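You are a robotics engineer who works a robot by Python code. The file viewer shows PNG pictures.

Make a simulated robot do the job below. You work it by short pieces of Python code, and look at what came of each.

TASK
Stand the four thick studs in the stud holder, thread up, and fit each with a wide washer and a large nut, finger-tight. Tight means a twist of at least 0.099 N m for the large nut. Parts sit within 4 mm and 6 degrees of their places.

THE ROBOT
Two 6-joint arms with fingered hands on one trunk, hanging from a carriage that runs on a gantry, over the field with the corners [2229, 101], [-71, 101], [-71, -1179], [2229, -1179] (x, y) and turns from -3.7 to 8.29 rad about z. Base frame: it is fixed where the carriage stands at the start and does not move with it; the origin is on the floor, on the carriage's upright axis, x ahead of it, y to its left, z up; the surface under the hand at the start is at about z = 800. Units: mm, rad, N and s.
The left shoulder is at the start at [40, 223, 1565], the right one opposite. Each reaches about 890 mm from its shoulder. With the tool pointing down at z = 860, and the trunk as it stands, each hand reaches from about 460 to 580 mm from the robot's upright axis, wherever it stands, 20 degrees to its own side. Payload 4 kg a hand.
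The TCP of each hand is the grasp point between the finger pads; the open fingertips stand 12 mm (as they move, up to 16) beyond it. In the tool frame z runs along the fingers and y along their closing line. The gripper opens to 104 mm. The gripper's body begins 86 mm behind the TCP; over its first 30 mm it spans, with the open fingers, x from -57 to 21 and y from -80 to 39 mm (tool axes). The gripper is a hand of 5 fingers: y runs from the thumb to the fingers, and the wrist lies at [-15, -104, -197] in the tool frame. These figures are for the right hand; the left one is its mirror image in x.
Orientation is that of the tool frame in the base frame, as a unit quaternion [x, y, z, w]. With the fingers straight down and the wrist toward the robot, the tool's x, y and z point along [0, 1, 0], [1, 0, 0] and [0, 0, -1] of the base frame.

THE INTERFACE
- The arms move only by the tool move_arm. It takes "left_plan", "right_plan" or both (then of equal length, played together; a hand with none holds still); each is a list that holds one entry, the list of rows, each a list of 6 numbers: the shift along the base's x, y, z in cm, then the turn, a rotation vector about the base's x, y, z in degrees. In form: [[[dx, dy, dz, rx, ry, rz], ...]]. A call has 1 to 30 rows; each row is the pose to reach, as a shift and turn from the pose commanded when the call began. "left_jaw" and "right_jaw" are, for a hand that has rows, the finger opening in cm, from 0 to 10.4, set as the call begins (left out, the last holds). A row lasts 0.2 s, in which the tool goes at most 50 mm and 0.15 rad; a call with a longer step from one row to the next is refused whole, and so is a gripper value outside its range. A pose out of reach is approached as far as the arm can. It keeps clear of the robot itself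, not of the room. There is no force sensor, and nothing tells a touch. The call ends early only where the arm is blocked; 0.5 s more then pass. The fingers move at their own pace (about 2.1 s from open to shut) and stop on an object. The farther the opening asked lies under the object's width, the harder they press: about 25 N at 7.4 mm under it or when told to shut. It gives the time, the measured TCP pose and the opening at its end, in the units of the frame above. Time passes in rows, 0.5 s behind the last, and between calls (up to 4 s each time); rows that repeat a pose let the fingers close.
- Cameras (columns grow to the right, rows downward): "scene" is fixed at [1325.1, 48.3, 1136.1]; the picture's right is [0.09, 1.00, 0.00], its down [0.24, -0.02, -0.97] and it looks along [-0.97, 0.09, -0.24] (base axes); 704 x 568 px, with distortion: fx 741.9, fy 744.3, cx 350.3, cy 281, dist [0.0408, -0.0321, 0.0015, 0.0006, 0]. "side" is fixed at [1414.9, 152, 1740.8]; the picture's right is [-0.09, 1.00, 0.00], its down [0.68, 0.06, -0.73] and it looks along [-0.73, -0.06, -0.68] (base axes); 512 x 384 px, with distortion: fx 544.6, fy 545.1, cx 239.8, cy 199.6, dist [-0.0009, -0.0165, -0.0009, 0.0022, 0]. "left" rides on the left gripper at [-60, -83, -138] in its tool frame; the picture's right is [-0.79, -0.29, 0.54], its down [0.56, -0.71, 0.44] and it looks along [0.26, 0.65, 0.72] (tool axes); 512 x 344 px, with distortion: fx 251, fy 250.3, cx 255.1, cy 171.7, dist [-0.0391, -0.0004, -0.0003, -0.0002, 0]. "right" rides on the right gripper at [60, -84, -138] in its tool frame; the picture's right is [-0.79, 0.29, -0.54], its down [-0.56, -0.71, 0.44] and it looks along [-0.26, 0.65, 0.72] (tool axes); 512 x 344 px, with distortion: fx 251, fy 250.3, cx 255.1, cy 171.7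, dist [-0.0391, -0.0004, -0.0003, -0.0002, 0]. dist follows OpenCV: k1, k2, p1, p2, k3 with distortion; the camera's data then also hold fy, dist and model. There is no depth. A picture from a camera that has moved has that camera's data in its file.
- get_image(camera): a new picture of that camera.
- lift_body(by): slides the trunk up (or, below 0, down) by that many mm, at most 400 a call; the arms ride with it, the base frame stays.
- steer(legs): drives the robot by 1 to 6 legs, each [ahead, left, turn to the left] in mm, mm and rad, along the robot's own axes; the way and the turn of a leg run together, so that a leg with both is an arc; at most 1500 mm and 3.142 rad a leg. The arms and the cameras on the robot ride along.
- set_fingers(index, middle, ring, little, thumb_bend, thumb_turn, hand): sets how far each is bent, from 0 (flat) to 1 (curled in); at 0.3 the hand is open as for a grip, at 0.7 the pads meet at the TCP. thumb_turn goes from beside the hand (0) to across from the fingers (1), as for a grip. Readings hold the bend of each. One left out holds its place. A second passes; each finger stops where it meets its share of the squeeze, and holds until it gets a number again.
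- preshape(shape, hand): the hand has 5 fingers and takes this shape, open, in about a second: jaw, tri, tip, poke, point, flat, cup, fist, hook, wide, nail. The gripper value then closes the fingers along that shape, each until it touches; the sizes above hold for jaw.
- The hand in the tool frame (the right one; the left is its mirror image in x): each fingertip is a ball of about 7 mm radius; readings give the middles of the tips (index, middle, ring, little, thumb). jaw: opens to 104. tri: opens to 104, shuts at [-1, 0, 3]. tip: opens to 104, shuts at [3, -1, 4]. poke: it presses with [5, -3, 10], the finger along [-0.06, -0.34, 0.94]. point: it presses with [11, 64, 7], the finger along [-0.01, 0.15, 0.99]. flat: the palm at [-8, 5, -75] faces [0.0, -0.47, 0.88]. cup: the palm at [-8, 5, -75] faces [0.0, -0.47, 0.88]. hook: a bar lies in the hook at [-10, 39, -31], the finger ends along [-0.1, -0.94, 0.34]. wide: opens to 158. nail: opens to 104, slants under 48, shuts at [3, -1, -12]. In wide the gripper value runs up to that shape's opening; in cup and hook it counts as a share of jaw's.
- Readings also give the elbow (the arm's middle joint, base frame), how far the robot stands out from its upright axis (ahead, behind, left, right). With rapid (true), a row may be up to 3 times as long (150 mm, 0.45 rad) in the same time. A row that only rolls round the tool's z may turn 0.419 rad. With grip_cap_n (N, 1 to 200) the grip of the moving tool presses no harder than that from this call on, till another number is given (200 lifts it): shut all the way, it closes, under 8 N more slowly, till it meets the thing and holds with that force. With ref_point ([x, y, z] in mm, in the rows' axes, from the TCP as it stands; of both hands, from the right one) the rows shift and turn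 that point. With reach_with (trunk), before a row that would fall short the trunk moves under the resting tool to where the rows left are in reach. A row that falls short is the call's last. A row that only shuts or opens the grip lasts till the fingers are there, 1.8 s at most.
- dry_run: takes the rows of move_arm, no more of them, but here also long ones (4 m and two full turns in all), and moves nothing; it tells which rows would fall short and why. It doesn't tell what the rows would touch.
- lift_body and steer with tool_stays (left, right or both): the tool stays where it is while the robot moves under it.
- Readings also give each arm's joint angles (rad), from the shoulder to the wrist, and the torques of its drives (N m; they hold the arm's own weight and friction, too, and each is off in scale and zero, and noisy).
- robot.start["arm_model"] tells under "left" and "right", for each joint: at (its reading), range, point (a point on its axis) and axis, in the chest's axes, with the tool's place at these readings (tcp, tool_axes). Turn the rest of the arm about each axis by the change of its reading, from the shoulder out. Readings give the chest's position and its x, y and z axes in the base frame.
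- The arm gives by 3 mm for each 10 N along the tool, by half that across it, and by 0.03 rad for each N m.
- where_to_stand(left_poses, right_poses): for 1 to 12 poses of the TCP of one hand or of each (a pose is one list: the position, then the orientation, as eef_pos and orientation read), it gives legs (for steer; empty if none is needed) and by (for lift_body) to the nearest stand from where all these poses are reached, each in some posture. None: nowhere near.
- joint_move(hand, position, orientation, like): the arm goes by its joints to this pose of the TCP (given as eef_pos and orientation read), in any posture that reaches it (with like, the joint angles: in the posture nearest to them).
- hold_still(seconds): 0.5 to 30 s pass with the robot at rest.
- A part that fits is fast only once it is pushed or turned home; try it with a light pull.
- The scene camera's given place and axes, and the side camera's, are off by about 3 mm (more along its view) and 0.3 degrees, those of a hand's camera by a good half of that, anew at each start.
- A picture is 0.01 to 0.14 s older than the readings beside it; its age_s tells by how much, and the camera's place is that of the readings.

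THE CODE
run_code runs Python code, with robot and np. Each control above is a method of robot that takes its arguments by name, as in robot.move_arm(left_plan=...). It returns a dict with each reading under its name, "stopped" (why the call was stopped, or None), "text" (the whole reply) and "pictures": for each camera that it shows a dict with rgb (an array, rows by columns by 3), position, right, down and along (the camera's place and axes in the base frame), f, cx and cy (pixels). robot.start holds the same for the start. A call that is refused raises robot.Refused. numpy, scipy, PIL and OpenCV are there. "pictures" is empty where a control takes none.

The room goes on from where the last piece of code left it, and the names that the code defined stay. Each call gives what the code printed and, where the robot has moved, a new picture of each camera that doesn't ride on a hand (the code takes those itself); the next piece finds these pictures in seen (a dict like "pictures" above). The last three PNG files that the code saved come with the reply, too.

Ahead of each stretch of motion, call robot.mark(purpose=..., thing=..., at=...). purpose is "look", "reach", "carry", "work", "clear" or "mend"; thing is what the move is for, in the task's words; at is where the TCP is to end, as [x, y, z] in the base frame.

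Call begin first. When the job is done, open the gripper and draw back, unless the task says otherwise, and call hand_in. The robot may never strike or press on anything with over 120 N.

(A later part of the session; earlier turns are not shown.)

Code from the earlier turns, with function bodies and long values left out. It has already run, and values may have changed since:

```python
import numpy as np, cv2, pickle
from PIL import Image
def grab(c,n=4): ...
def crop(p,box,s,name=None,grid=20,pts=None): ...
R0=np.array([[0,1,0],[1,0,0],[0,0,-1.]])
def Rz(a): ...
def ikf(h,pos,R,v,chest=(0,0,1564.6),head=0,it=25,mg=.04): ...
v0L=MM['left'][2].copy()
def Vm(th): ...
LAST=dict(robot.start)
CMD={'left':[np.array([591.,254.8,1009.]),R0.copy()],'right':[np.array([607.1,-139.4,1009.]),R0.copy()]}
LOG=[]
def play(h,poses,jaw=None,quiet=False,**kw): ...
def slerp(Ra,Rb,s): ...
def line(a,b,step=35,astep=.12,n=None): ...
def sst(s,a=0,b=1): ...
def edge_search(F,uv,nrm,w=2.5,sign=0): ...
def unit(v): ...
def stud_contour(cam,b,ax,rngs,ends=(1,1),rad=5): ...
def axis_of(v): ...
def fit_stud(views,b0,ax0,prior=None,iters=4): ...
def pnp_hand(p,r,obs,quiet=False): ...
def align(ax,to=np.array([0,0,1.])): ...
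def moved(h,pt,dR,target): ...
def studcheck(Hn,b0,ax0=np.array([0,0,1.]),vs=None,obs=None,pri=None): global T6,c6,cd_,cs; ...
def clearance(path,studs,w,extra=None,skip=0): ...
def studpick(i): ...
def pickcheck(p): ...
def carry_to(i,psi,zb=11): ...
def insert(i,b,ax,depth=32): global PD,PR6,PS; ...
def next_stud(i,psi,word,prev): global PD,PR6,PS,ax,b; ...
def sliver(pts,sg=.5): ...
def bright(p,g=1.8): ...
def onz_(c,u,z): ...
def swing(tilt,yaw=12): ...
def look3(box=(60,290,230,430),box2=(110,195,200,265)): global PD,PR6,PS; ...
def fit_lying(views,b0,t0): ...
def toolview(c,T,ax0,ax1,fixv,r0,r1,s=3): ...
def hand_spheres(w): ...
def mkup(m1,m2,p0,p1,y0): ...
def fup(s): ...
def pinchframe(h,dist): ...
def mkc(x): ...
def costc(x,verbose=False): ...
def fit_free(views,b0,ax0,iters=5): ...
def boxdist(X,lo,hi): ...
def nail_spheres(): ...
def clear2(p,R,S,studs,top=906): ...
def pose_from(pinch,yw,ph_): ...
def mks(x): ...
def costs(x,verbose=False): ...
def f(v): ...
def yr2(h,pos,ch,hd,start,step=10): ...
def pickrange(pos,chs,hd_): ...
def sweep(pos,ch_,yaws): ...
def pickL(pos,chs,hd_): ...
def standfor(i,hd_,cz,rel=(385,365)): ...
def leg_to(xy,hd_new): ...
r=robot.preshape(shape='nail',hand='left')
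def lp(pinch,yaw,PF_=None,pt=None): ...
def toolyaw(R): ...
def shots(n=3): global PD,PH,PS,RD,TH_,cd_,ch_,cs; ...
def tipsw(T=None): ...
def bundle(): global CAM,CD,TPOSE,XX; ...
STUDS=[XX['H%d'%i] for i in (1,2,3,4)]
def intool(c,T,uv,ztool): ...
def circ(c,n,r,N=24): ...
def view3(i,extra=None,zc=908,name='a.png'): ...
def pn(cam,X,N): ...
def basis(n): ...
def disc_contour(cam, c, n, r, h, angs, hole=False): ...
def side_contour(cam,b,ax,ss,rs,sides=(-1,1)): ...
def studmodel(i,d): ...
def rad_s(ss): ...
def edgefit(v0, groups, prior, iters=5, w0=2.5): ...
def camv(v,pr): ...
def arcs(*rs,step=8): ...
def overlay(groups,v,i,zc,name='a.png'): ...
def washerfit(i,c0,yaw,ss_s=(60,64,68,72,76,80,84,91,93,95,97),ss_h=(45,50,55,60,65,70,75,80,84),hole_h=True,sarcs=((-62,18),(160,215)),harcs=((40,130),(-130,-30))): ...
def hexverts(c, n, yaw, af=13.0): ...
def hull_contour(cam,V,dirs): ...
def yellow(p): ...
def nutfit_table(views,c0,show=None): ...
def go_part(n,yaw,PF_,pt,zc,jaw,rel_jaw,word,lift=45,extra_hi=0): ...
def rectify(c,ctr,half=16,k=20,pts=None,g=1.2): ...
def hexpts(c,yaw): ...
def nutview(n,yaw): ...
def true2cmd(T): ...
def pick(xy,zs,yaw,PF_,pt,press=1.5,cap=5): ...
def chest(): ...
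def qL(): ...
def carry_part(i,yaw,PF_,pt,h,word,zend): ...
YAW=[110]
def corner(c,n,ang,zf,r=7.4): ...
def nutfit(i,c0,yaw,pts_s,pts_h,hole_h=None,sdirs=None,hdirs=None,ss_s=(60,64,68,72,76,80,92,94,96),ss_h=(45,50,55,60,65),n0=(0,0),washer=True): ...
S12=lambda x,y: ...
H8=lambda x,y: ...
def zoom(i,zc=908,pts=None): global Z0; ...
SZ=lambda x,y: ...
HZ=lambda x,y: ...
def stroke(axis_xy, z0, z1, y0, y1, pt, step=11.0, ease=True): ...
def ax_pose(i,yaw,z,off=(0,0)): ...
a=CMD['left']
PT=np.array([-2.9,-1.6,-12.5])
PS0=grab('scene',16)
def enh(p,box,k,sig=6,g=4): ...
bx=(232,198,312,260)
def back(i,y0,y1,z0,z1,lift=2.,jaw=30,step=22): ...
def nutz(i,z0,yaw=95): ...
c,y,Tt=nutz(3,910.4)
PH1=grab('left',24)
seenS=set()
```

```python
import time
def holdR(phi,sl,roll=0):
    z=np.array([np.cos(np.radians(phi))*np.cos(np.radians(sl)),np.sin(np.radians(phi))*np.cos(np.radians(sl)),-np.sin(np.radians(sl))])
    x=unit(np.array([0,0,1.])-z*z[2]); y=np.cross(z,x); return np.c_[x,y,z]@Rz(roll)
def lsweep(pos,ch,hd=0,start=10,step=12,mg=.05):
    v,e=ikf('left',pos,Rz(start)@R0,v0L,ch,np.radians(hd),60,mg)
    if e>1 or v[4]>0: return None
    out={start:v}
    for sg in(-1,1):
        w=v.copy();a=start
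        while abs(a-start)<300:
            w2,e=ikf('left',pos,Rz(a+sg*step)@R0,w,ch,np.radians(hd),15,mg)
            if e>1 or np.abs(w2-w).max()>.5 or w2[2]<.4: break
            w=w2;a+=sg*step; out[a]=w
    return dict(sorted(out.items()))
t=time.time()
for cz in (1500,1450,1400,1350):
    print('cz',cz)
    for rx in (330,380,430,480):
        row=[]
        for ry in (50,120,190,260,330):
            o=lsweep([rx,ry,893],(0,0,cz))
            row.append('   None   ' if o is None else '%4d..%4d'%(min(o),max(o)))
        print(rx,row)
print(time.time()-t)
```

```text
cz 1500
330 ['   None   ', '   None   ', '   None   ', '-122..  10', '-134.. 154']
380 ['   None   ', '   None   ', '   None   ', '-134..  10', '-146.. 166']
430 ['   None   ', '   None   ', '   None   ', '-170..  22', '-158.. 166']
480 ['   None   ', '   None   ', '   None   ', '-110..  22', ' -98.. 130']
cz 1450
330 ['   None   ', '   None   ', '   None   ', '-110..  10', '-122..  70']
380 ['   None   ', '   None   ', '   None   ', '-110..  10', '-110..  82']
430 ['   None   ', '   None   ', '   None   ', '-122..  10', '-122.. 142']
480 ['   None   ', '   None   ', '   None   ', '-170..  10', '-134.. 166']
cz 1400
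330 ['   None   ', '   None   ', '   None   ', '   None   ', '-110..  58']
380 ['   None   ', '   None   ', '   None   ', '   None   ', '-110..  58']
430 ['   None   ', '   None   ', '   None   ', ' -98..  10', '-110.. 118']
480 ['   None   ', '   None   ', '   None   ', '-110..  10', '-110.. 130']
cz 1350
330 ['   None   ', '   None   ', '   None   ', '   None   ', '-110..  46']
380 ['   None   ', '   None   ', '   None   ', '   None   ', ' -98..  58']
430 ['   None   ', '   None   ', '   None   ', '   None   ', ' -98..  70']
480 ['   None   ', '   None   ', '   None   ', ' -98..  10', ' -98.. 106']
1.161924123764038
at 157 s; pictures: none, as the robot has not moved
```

```python
tq_free=np.array(LAST['left_joint torques']); print(tq_free)
g=ax_pose(3,110,896.0,(-.6,-.3)); print(CMD['left'][0],g[0])
play('left',[g,g],jaw=0,grip_cap_n=12); print(LAST['left_fingertips'][0],LAST['left_fingertips'][4],LAST['left_joint torques'])
shots(5); zoom(3,908,None); print(TH_[0],tipsw())
```

```text
[12.87  4.39 -1.19  5.21 -1.02 -0.89 -0.27]
[690.65 -80.01 894.  ] [690.05 -80.31 896.  ]
t 157.5 left pos [691.2 -79.2 896.5] err [1.15 1.11 0.5 ] roterr [ 0.07  0.25 -0.08] w 16.1 q [0.374, 0.037, 0.0, 0.929, -0.229, -1.895, 2.709] chest [158.8, -35.1, 1497.5]
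[-6.7, 11.3, -11.9] [-0.7, -18.0, -12.7] [12.58, 3.68, -0.8, 5.19, -1.08, -0.76, -0.2]
[690.94 -79.5  896.48] [[693.42 -66.6  908.37]
 [697.78 -96.19 909.15]]
at 158 s; pictures: scene, side, a.png
```

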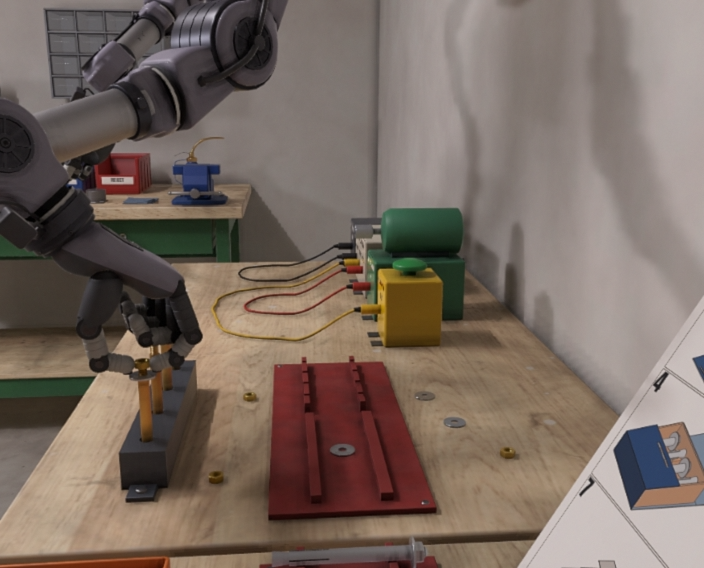

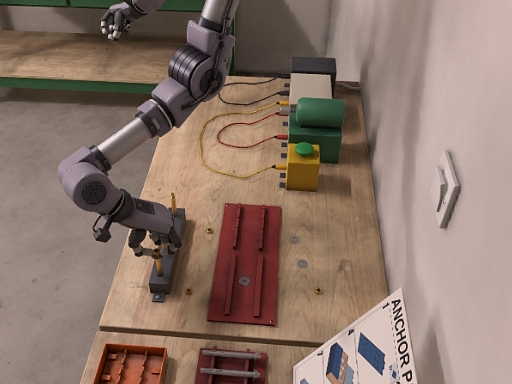

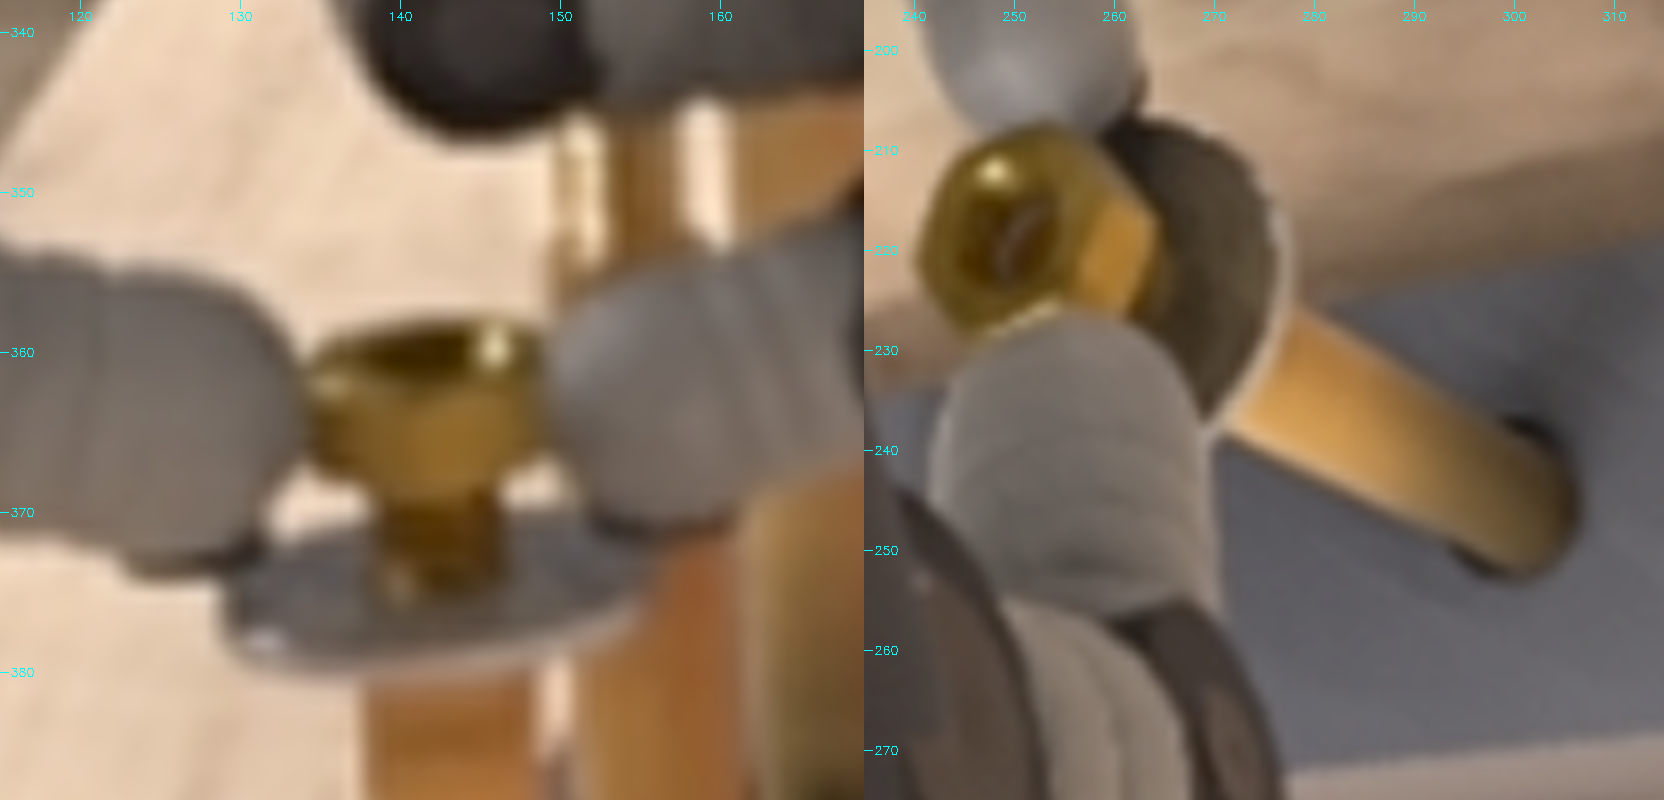

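```python
def rd(n=8,h='left'):
    Rr=[robot.get_image(camera='side') for _ in range(1)]; r=Rr[-1]
    return r
r=rd(); print(r['t'],r['left_gripper_width'],r['left_fingertips'][0],r['left_fingertips'][4],r['left_joint torques'])
a=CMD['left']; g=(a[0]+[-.5,-.5,-6.],a[1])
play('left',line(a,g,n=4)); print(LAST['left_fingertips'][0],LAST['left_fingertips'][4],LAST['left_joint torques'])
shots(5); 
c,n,y,top,Tt=nutfit(3,[693.5,-80.5,911],94,[],[],sdirs=[-90,-78,-102,-115,-65],hdirs=[-150,-120,-50,-30,-10,10,25,160,180,200],ss_s=(60,64,68,72,76,80)); print(c); zoom(3,908,None); print(TH_[0],tipsw())
```

```text
Traceback (most recent call last):
  File "code112", line 4, in <module>
    r=rd(); print(r['t'],r['left_gripper_width'],r['left_fingertips'][0],r['left_fingertips'][4],r['left_joint torques'])
                  ~^^^^^
KeyError: 't'
at 158 s; pictures: none, as the robot has not moved
```

```python
a=CMD['left']; g=(a[0]+[-.5,-.5,-6.],a[1])
play('left',[a]+line(a,g,n=4)); print(LAST['left_fingertips'][0],LAST['left_fingertips'][4],LAST['left_joint torques'])
shots(5); 
c,n,y,top,Tt=nutfit(3,[693.5,-80.5,911],94,[],[],sdirs=[-90,-78,-102,-115,-65],hdirs=[-150,-120,-50,-30,-10,10,25,160,180,200],ss_s=(60,64,68,72,76,80)); print(c); zoom(3,908,None); print(TH_[0],tipsw())
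```

```text
t 159.1 left pos [691.6 -80.5 892.2] err [2.05 0.31 2.2 ] roterr [ 0.09  0.13 -0.08] w 7.7 q [0.38, 0.033, 0.0, 0.904, -0.23, -1.878, 2.714] chest [159.1, -35.1, 1497.5]
[-7.0, 6.8, -13.0] [0.9, -13.5, -13.8] [11.57, 2.9, -1.26, 4.77, -0.36, -0.04, -0.28]
hand d [ 0.51  1.19  0.09  0.01 -0.01  0.  ] stud top [693.61 -81.87 906.  ] nut bottom-top [ 0.83  3.15 -1.41] tilt [-4.18  8.92] yaw 91.07184350415707 top in tool [ -2.98   0.82 -18.84]
[693.94 -77.67 911.29]
[690.88 -80.63 892.37] [[695.16 -71.86 905.37]
 [694.66 -93.64 906.15]]
at 159 s; pictures: scene, side, a.png
```

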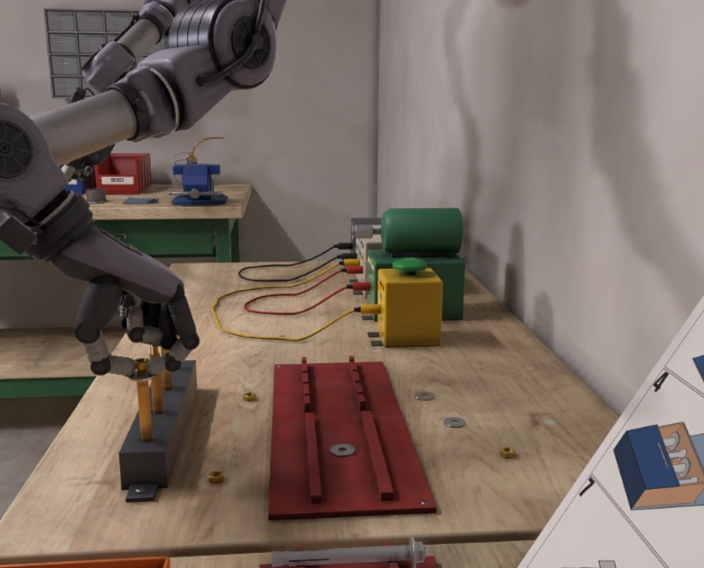

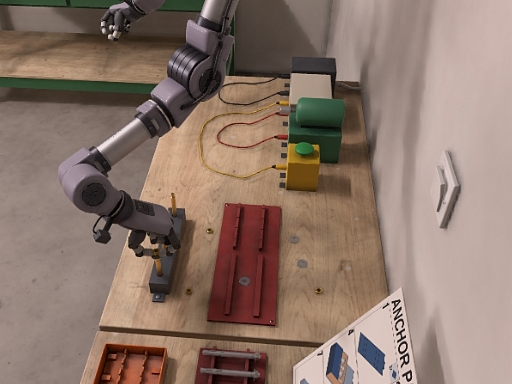

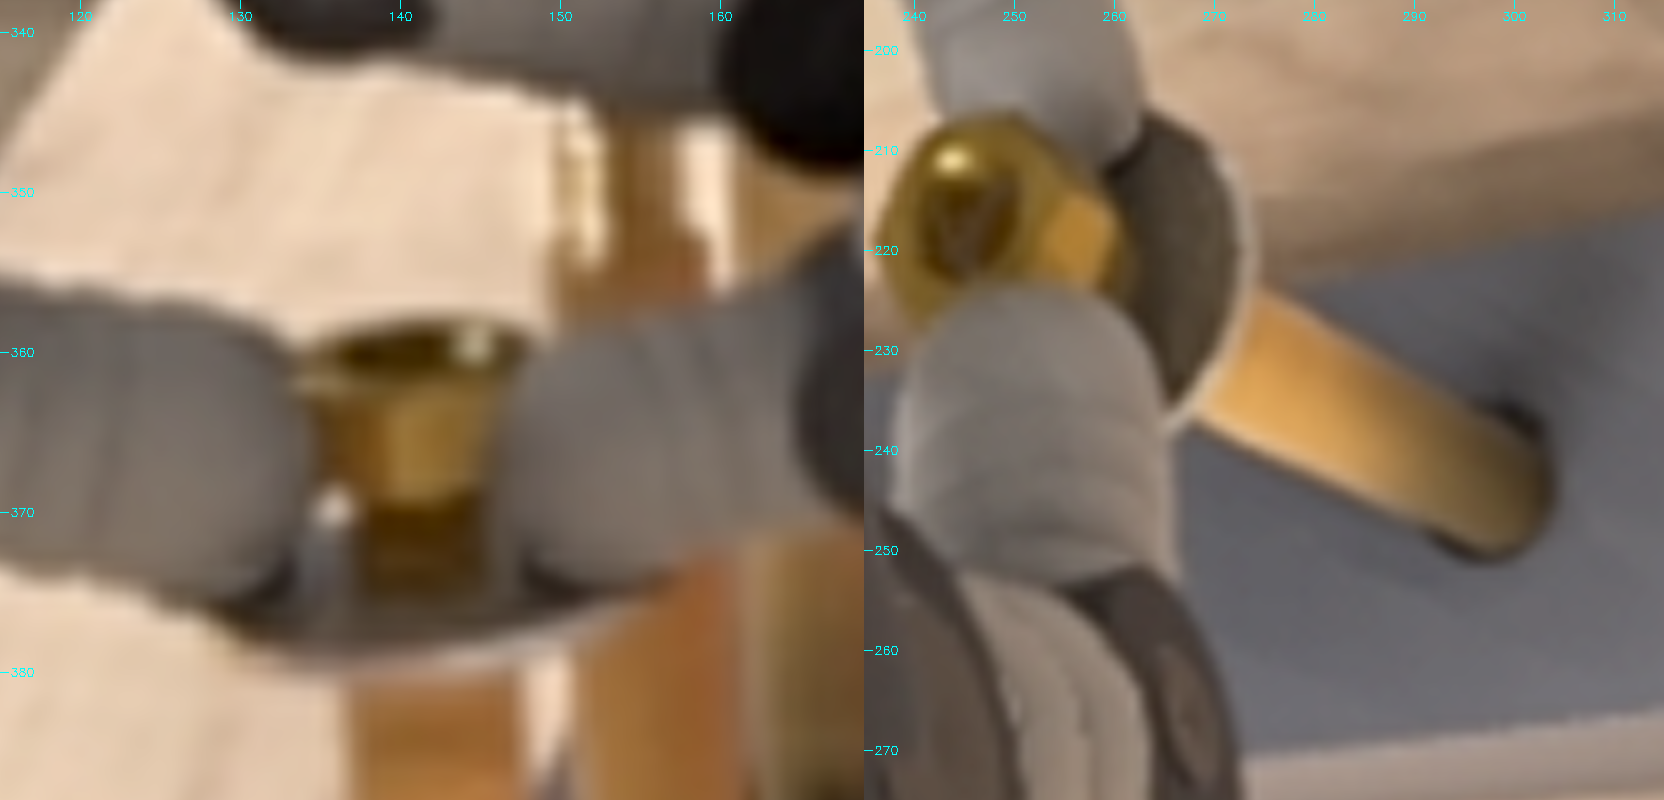

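```python
pin=intool(ch_,TH_,(245.4,216.2),-18.7); print(pin, TH_[0]+TH_[1]@pin)
PT=np.array([pin[0],pin[1],-12.5])
P=stroke(STUDS[3][:2]+[-.3,-.3],890.2,890.2,110,-10,PT,step=8.5); print(CMD['left'][0],P[0][0])
P=[(P[0][0]*.5+CMD['left'][0]*.5,slerp(CMD['left'][1],P[0][1],.5))]+P
play('left',P); YAW[0]=-10; print(LAST['left_fingertips'][0],LAST['left_fingertips'][4],LAST['left_joint torques'])
shots(6); zoom(3,908,None); print(TH_[0],tipsw())
```

```text
[ -1.01  -2.14 -18.7 ] [692.59 -82.32 911.06]
[689.55 -80.81 890.  ] [692.06 -79.03 890.2 ]
t 163.0 left pos [697.8 -81.5 891.4] err [ 1.89 -1.31  1.2 ] roterr [ 0.12 -0.5  -0.07] w 7.0 q [-0.187, 0.082, 0.0, 1.541, -0.415, -0.871, 0.873] chest [159.0, -35.1, 1497.5]
[-6.5, 7.3, -12.2] [0.5, -13.6, -14.2] [2.7, 4.39, -1.15, 5.86, -0.62, 0.16, -0.27]
[697.13 -81.54 891.99] [[703.11 -89.23 904.21]
 [683.73 -78.71 906.11]]
at 163 s; pictures: scene, side, a.png
```

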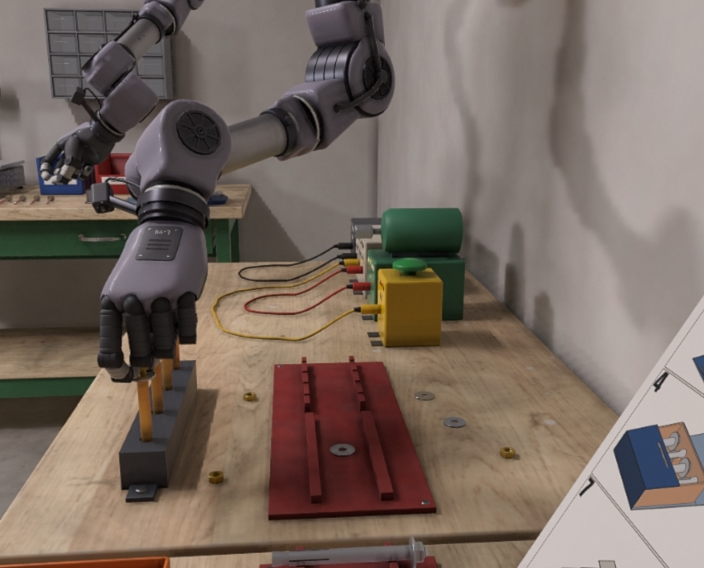

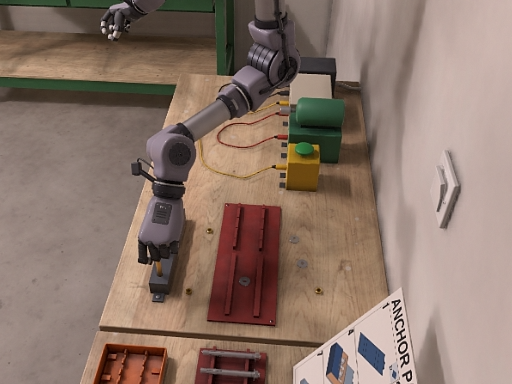

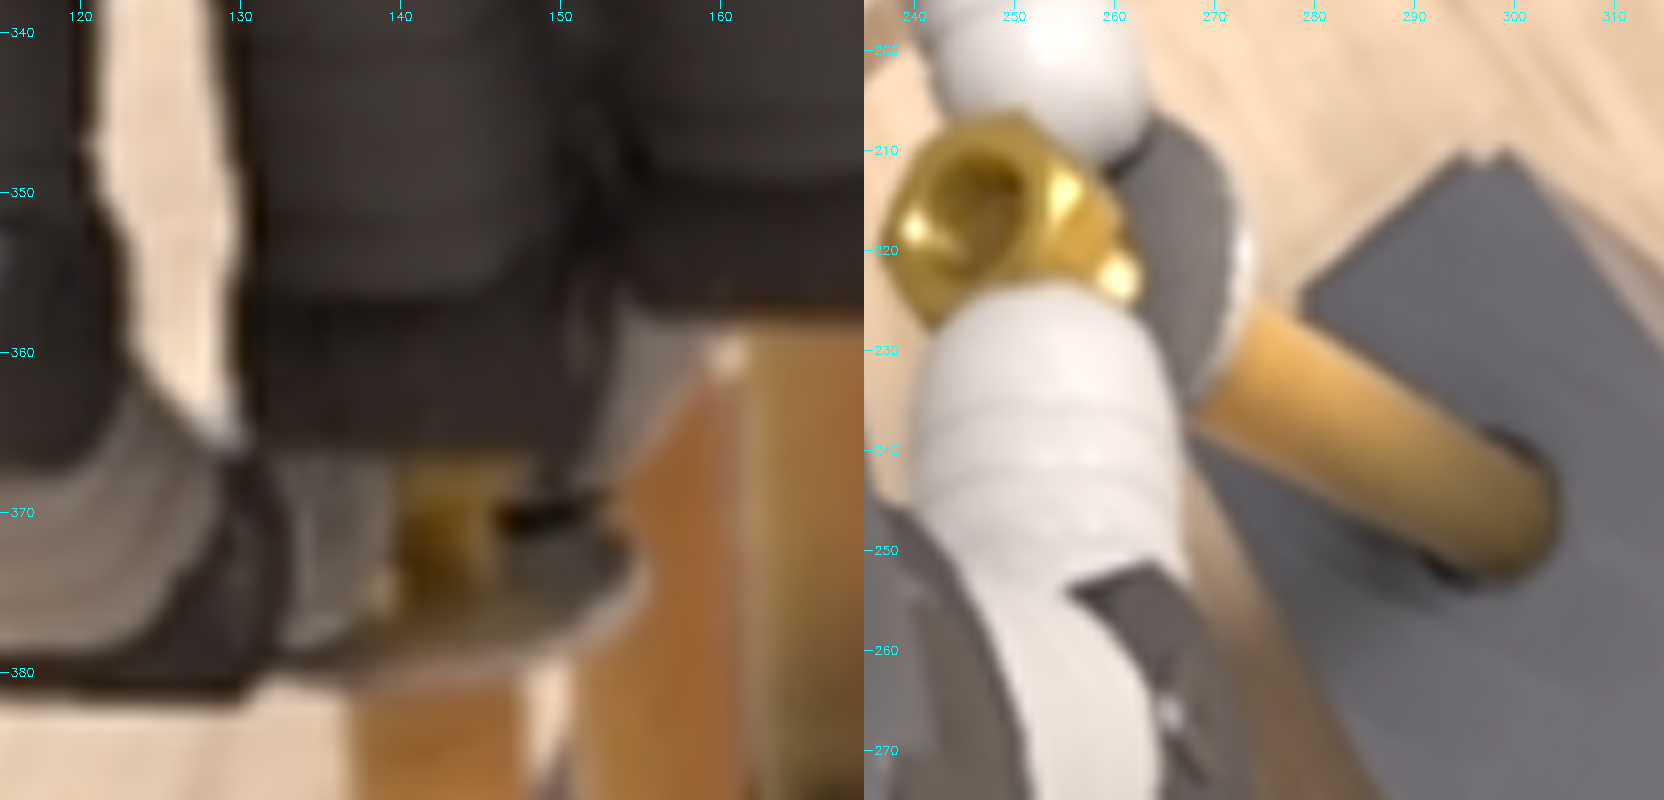

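```python
PHa=PH
P=stroke(STUDS[3][:2]+[-.3,-.3],890.2,889.6,-10,-190,PT,step=8.5)
play('left',P); YAW[0]=-190; print(LAST['left_fingertips'][0],LAST['left_fingertips'][4],LAST['left_joint torques'])
shots(6); zoom(3,908,None); print(TH_[0],tipsw())
```

```text
t 168.0 left pos [692.5 -81.5 892.3] err [ 1.16 -0.06  2.7 ] roterr [-0.22  0.26  0.18] w 8.6 q [0.461, 0.229, 0.0, 0.846, 0.524, -1.897, -2.637] chest [159.1, -35.0, 1497.5]
[-7.2, 7.7, -13.5] [-0.3, -14.9, -14.4] [11.91, 5.74, -1.11, 3.98, -0.34, -0.12, -0.26]
[692.15 -81.4  891.63] [[685.85 -72.94 905.12]
 [706.96 -83.58 905.96]]
at 168 s; pictures: scene, side, a.png
```

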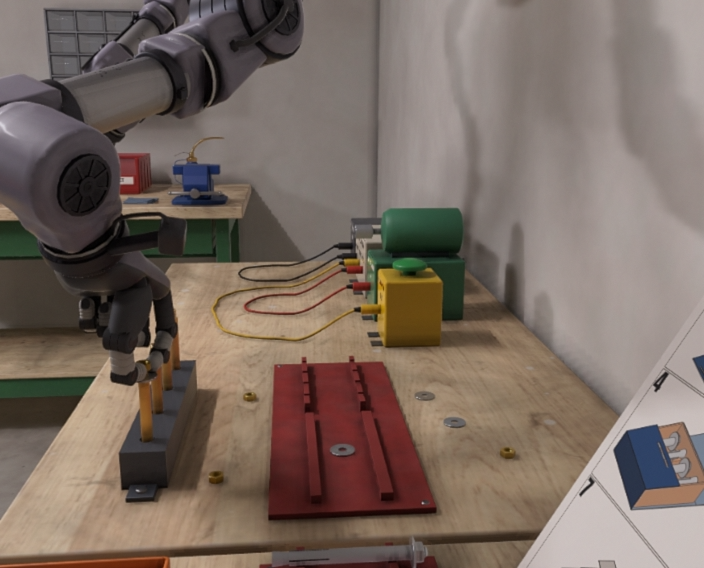

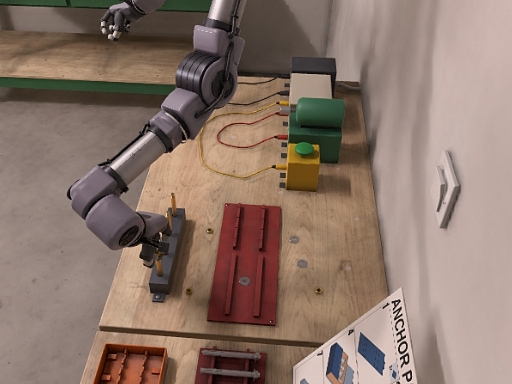

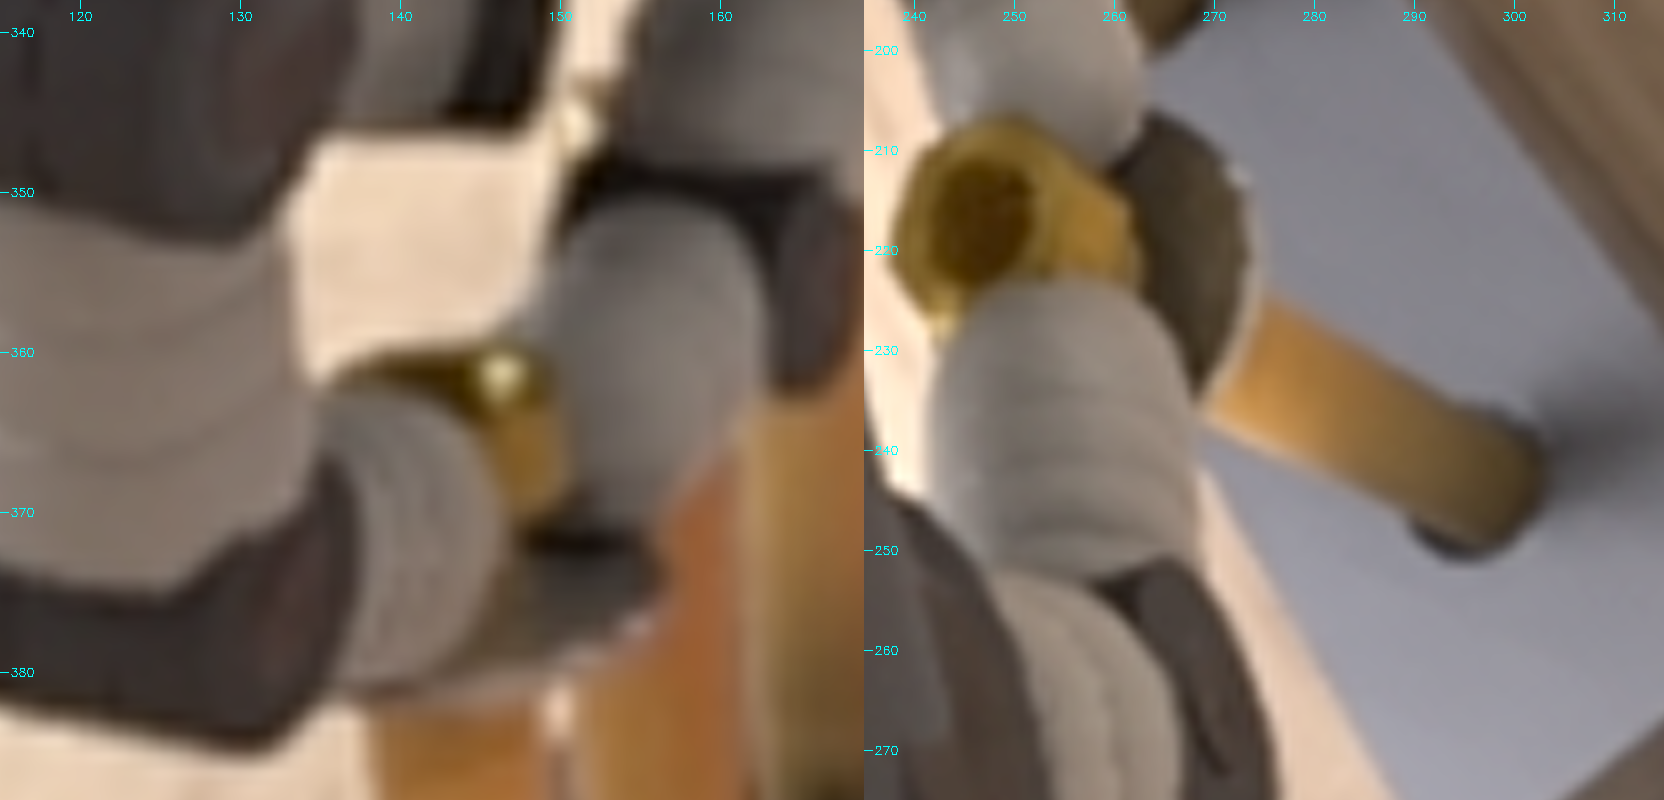

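```python
PT=np.array([-2.9,-1.4,-12.5])
back(3,-190,110,895,895.0,lift=5,jaw=23)
shots(8); c,y,Tt=nutz(3,910.4)
PH2=grab('left',16); PS2=grab('scene',16)
sb=(122,348,162,388)
Image.fromarray(np.hstack([crop(bright(PS0,1.25),sb,18,None,10),crop(bright(PS2,1.25),sb,18,None,10)])).save('b.png')
```

```text
Traceback (most recent call last):
  File "code116", line 2, in <module>
    back(3,-190,110,895,895.0,lift=5,jaw=23)
    ~~~~^^^^^^^^^^^^^^^^^^^^^^^^^^^^^^^^^^^^
  File "code107", line 4, in back
    a=CMD['left']; play('left',[a,(np.r_[a[0][:2],z0],a[1])]+P,jaw=jaw); YAW[0]=y1
                   ~~~~^^^^^^^^^^^^^^^^^^^^^^^^^^^^^^^^^^^^^^^^^^^^^^^^
  File "code17", line 30, in play
    r=robot.move_arm(**a,**kw)
Refused: row 3 steps farther than a row can; nothing moved
at 168 s; pictures: scene, side
```

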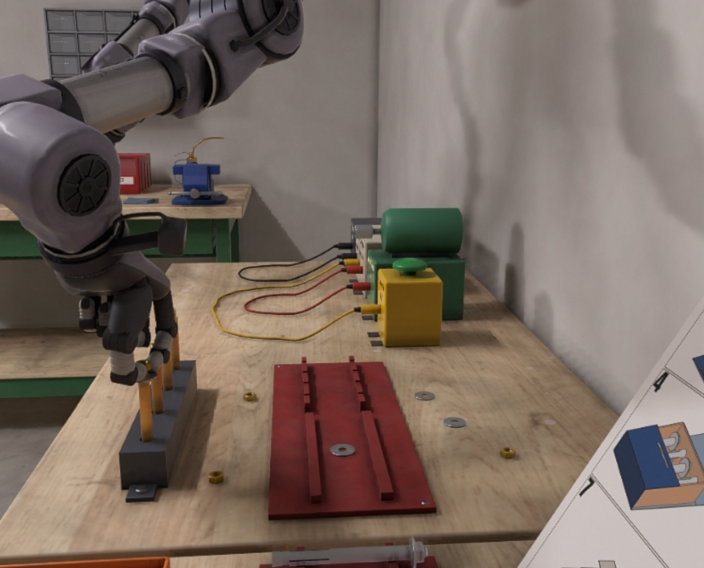

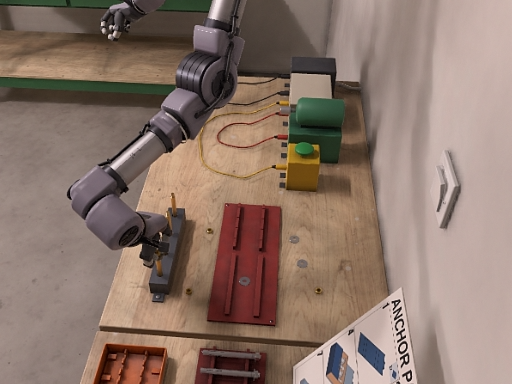

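```python
def back(i,y0,y1,z0,z1,lift=2.,jaw=23,step=22):
    P=stroke(STUDS[i][:2],z0,z1,y0,y1,PT,step=step); n=len(P)
    P=[(p+[0,0,lift*np.sin(np.pi*min(1,(k+1)/n))],R) for k,(p,R) in enumerate(P)]
    a=CMD['left']; b=ax_pose(i,y0,z0); play('left',[(a[0]+[0,0,min(2,z0-a[0][2])],a[1]),b]+P,jaw=jaw); YAW[0]=y1
back(3,-190,110,895,895.0,lift=5,jaw=23)
shots(8); c,y,Tt=nutz(3,910.4)
PH2=grab('left',16); PS2=grab('scene',16)
sb=(122,348,162,388)
Image.fromarray(np.hstack([crop(bright(PS0,1.25),sb,18,None,10),crop(bright(PS2,1.25),sb,18,None,10)])).save('b.png')
```

```text
t 171.9 left pos [691.4 -80.5 895. ] err [ 0.68 -0.31  0.  ] roterr [0.19 0.27 0.15] w 24.6 q [0.379, 0.035, 0.0, 0.915, -0.23, -1.892, 2.712] chest [158.8, -35.2, 1497.5]
hand d [ 0.78  1.08 -0.33  0.01 -0.01 -0.  ] stud top [693.26 -79.84 906.  ] nut bottom-top [-0.24 -0.15 -3.26] tilt [5.6  3.34] yaw 111.25469041292524 top in tool [ -1.8   -1.06 -15.01]
nut top [693.68 -79.59 909.5 ]
at 172 s; pictures: scene, side, a.png, b.png
```

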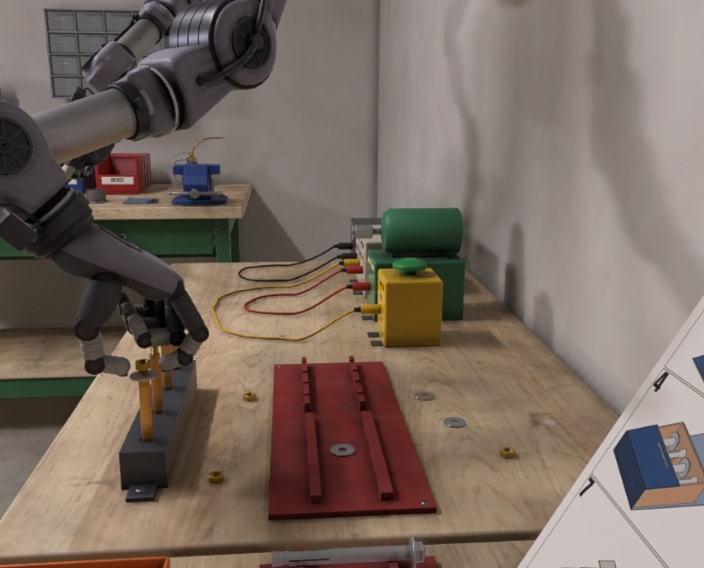

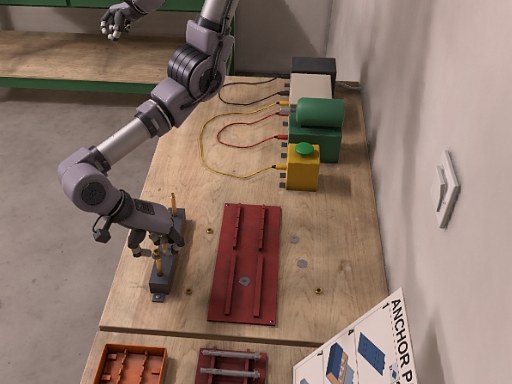

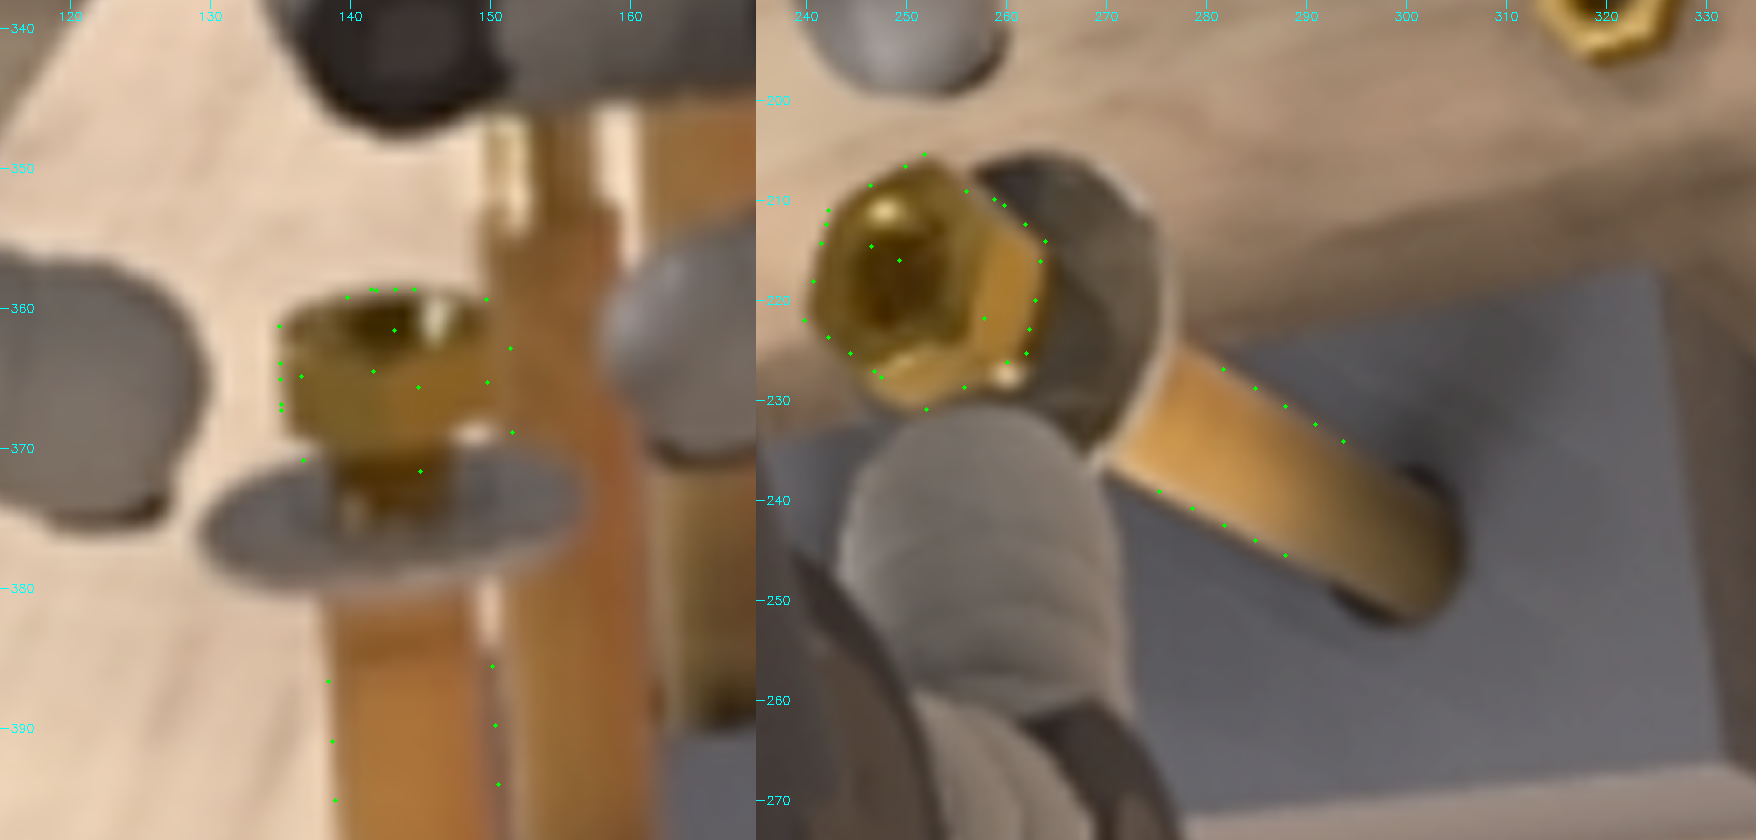

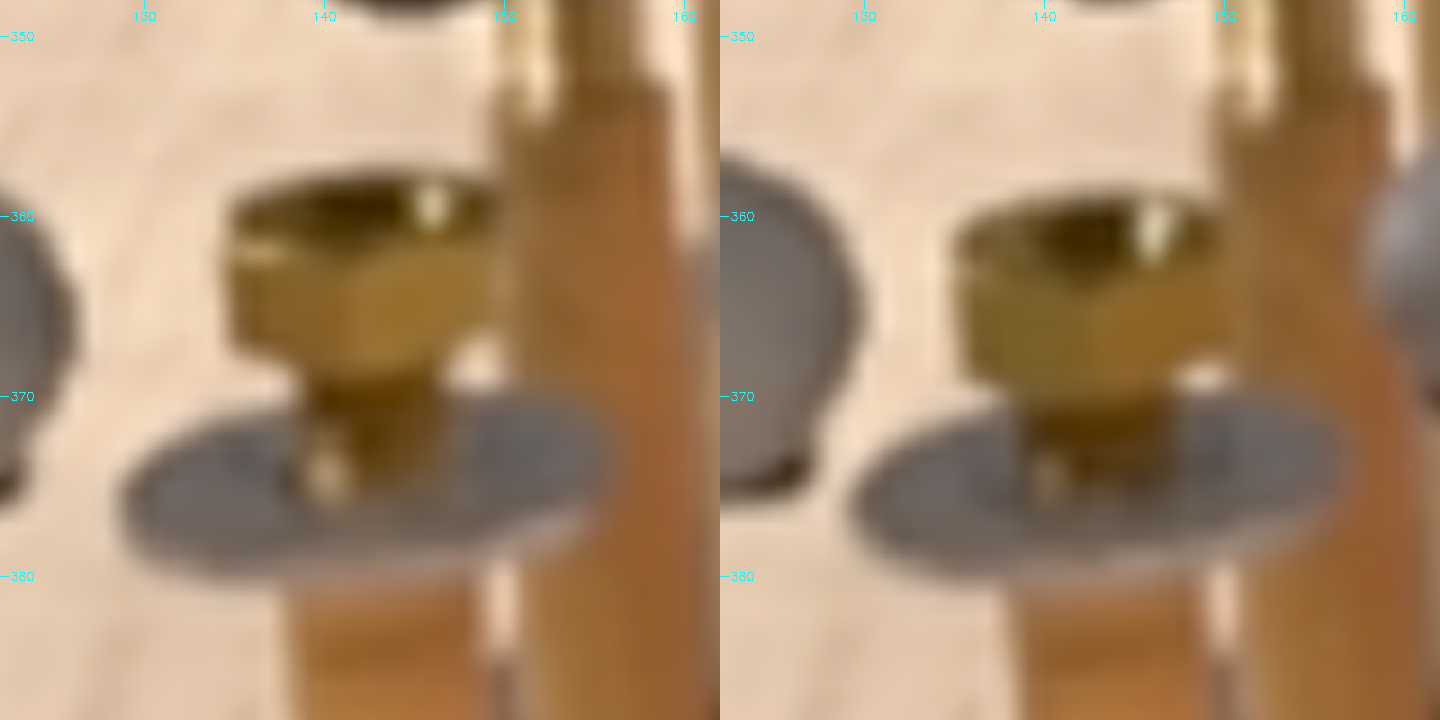

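```python
def turn(i,y0,y1,z0,z1,pt,cap=12,step=11,off=(-.3,-.2)):
    a=CMD['left']; P=stroke(STUDS[i][:2]+off,z0,z1,y0,y1,pt,step=step)
    R=a[1]; p=np.r_[STUDS[i][:2]+off,0]-R@np.r_[pt[:2],0]; p[2]=z0
    P=[a,(p,R)]+P; assert len(P)<=30,len(P)
    play('left',P,jaw=0,grip_cap_n=cap); YAW[0]=y1
    print(LAST['left_fingertips'][0],LAST['left_fingertips'][4],LAST['left_joint torques'])
turn(3,110,-190,892.0,890.5,np.array([-1.8,-1.8]),step=11.2)
shots(6); zoom(3,908,None); print(TH_[0],tipsw())
```

```text
t 179.1 left pos [691.2 -81.2 893. ] err [-0.34  0.98  2.5 ] roterr [-0.46  0.37  0.02] w 7.2 q [0.457, 0.229, 0.0, 0.857, 0.527, -1.902, -2.637] chest [158.9, -35.2, 1497.5]
[-6.0, 7.7, -11.4] [0.1, -14.1, -13.8] [12.33, 6.42, -1.01, 4.38, -0.46, -0.36, -0.24]
[691.56 -82.07 892.33] [[685.08 -74.73 903.71]
 [705.52 -84.48 906.07]]
at 179 s; pictures: scene, side, a.png
```

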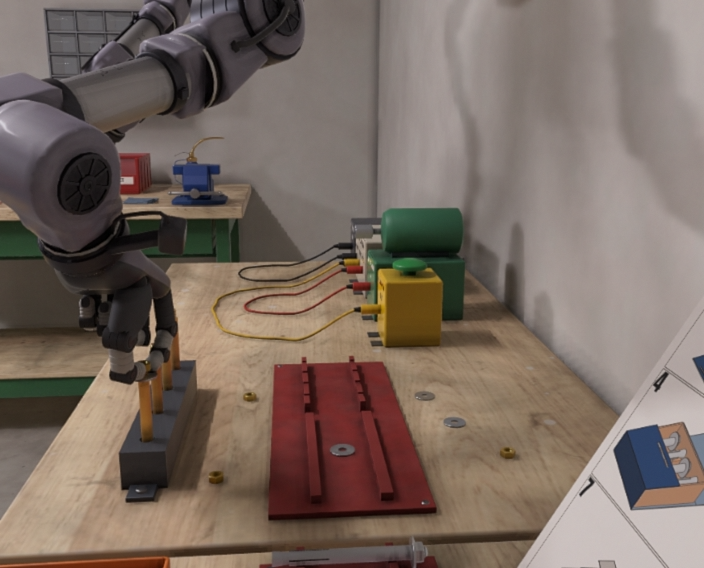

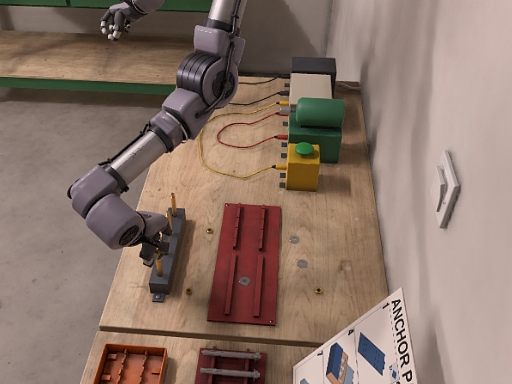

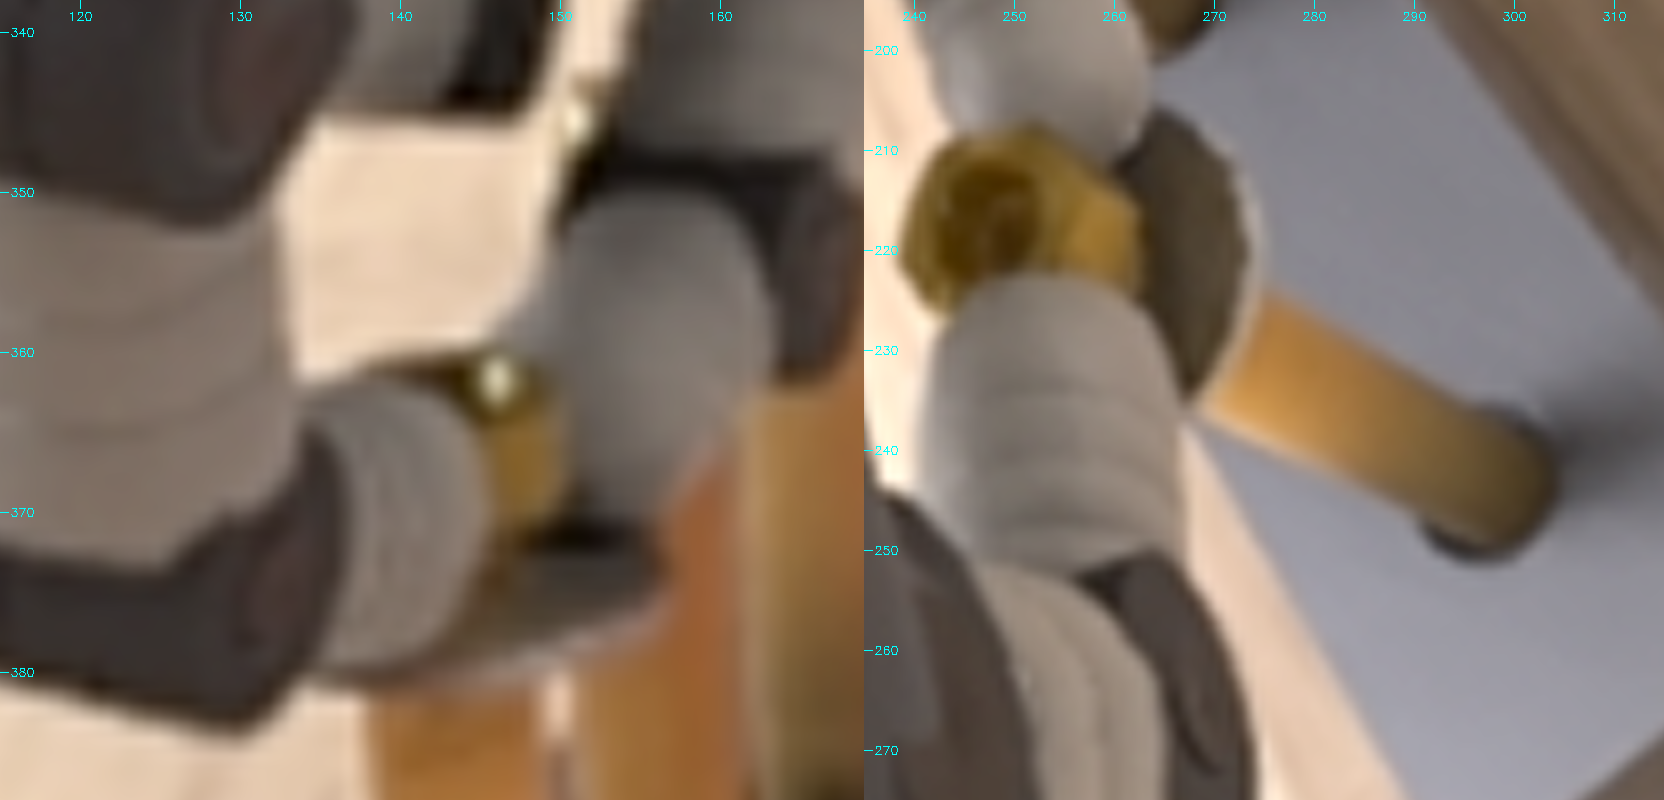

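```python
def back(i,y0,y1,z0,z1,lift=2.,jaw=23,step=22,off=(-1.0,0.2)):
    P=stroke(STUDS[i][:2],z0,z1,y0,y1,PT,step=step); n=len(P)
    P=[(p+np.r_[np.array(off)*sst((k+1)/n,.5,1),lift*np.sin(np.pi*min(1,(k+1)/n))],R) for k,(p,R) in enumerate(P)]
    a=CMD['left']; b=ax_pose(i,y0,z0); play('left',[(a[0]+[0,0,min(2,z0-a[0][2])],a[1]),b]+P,jaw=jaw); YAW[0]=y1
back(3,-190,110,895,894.0,lift=5,jaw=23)
shots(8); c,y,Tt=nutz(3,909)
PS3=grab('scene',16)
Image.fromarray(np.hstack([crop(bright(PS2,1.25),sb,18,None,10),crop(bright(PS3,1.25),sb,18,None,10)])).save('b.png')
```

```text
t 182.9 left pos [689.6 -79.2 895.2] err [-0.12  0.79  1.2 ] roterr [0.17 0.38 0.04] w 23.7 q [0.372, 0.035, 0.0, 0.927, -0.227, -1.894, 2.712] chest [158.8, -35.2, 1497.5]
hand d [ 1.06  1.14 -0.45  0.01 -0.01  0.  ] stud top [693.24 -79.93 906.  ] nut bottom-top [ 0.3  -0.25 -3.65] tilt [0.01 0.71] yaw 92.69716217771636 top in tool [ -2.6   -2.34 -14.94]
nut top [693.54 -80.09 909.15]
at 183 s; pictures: scene, side, a.png, b.png
```

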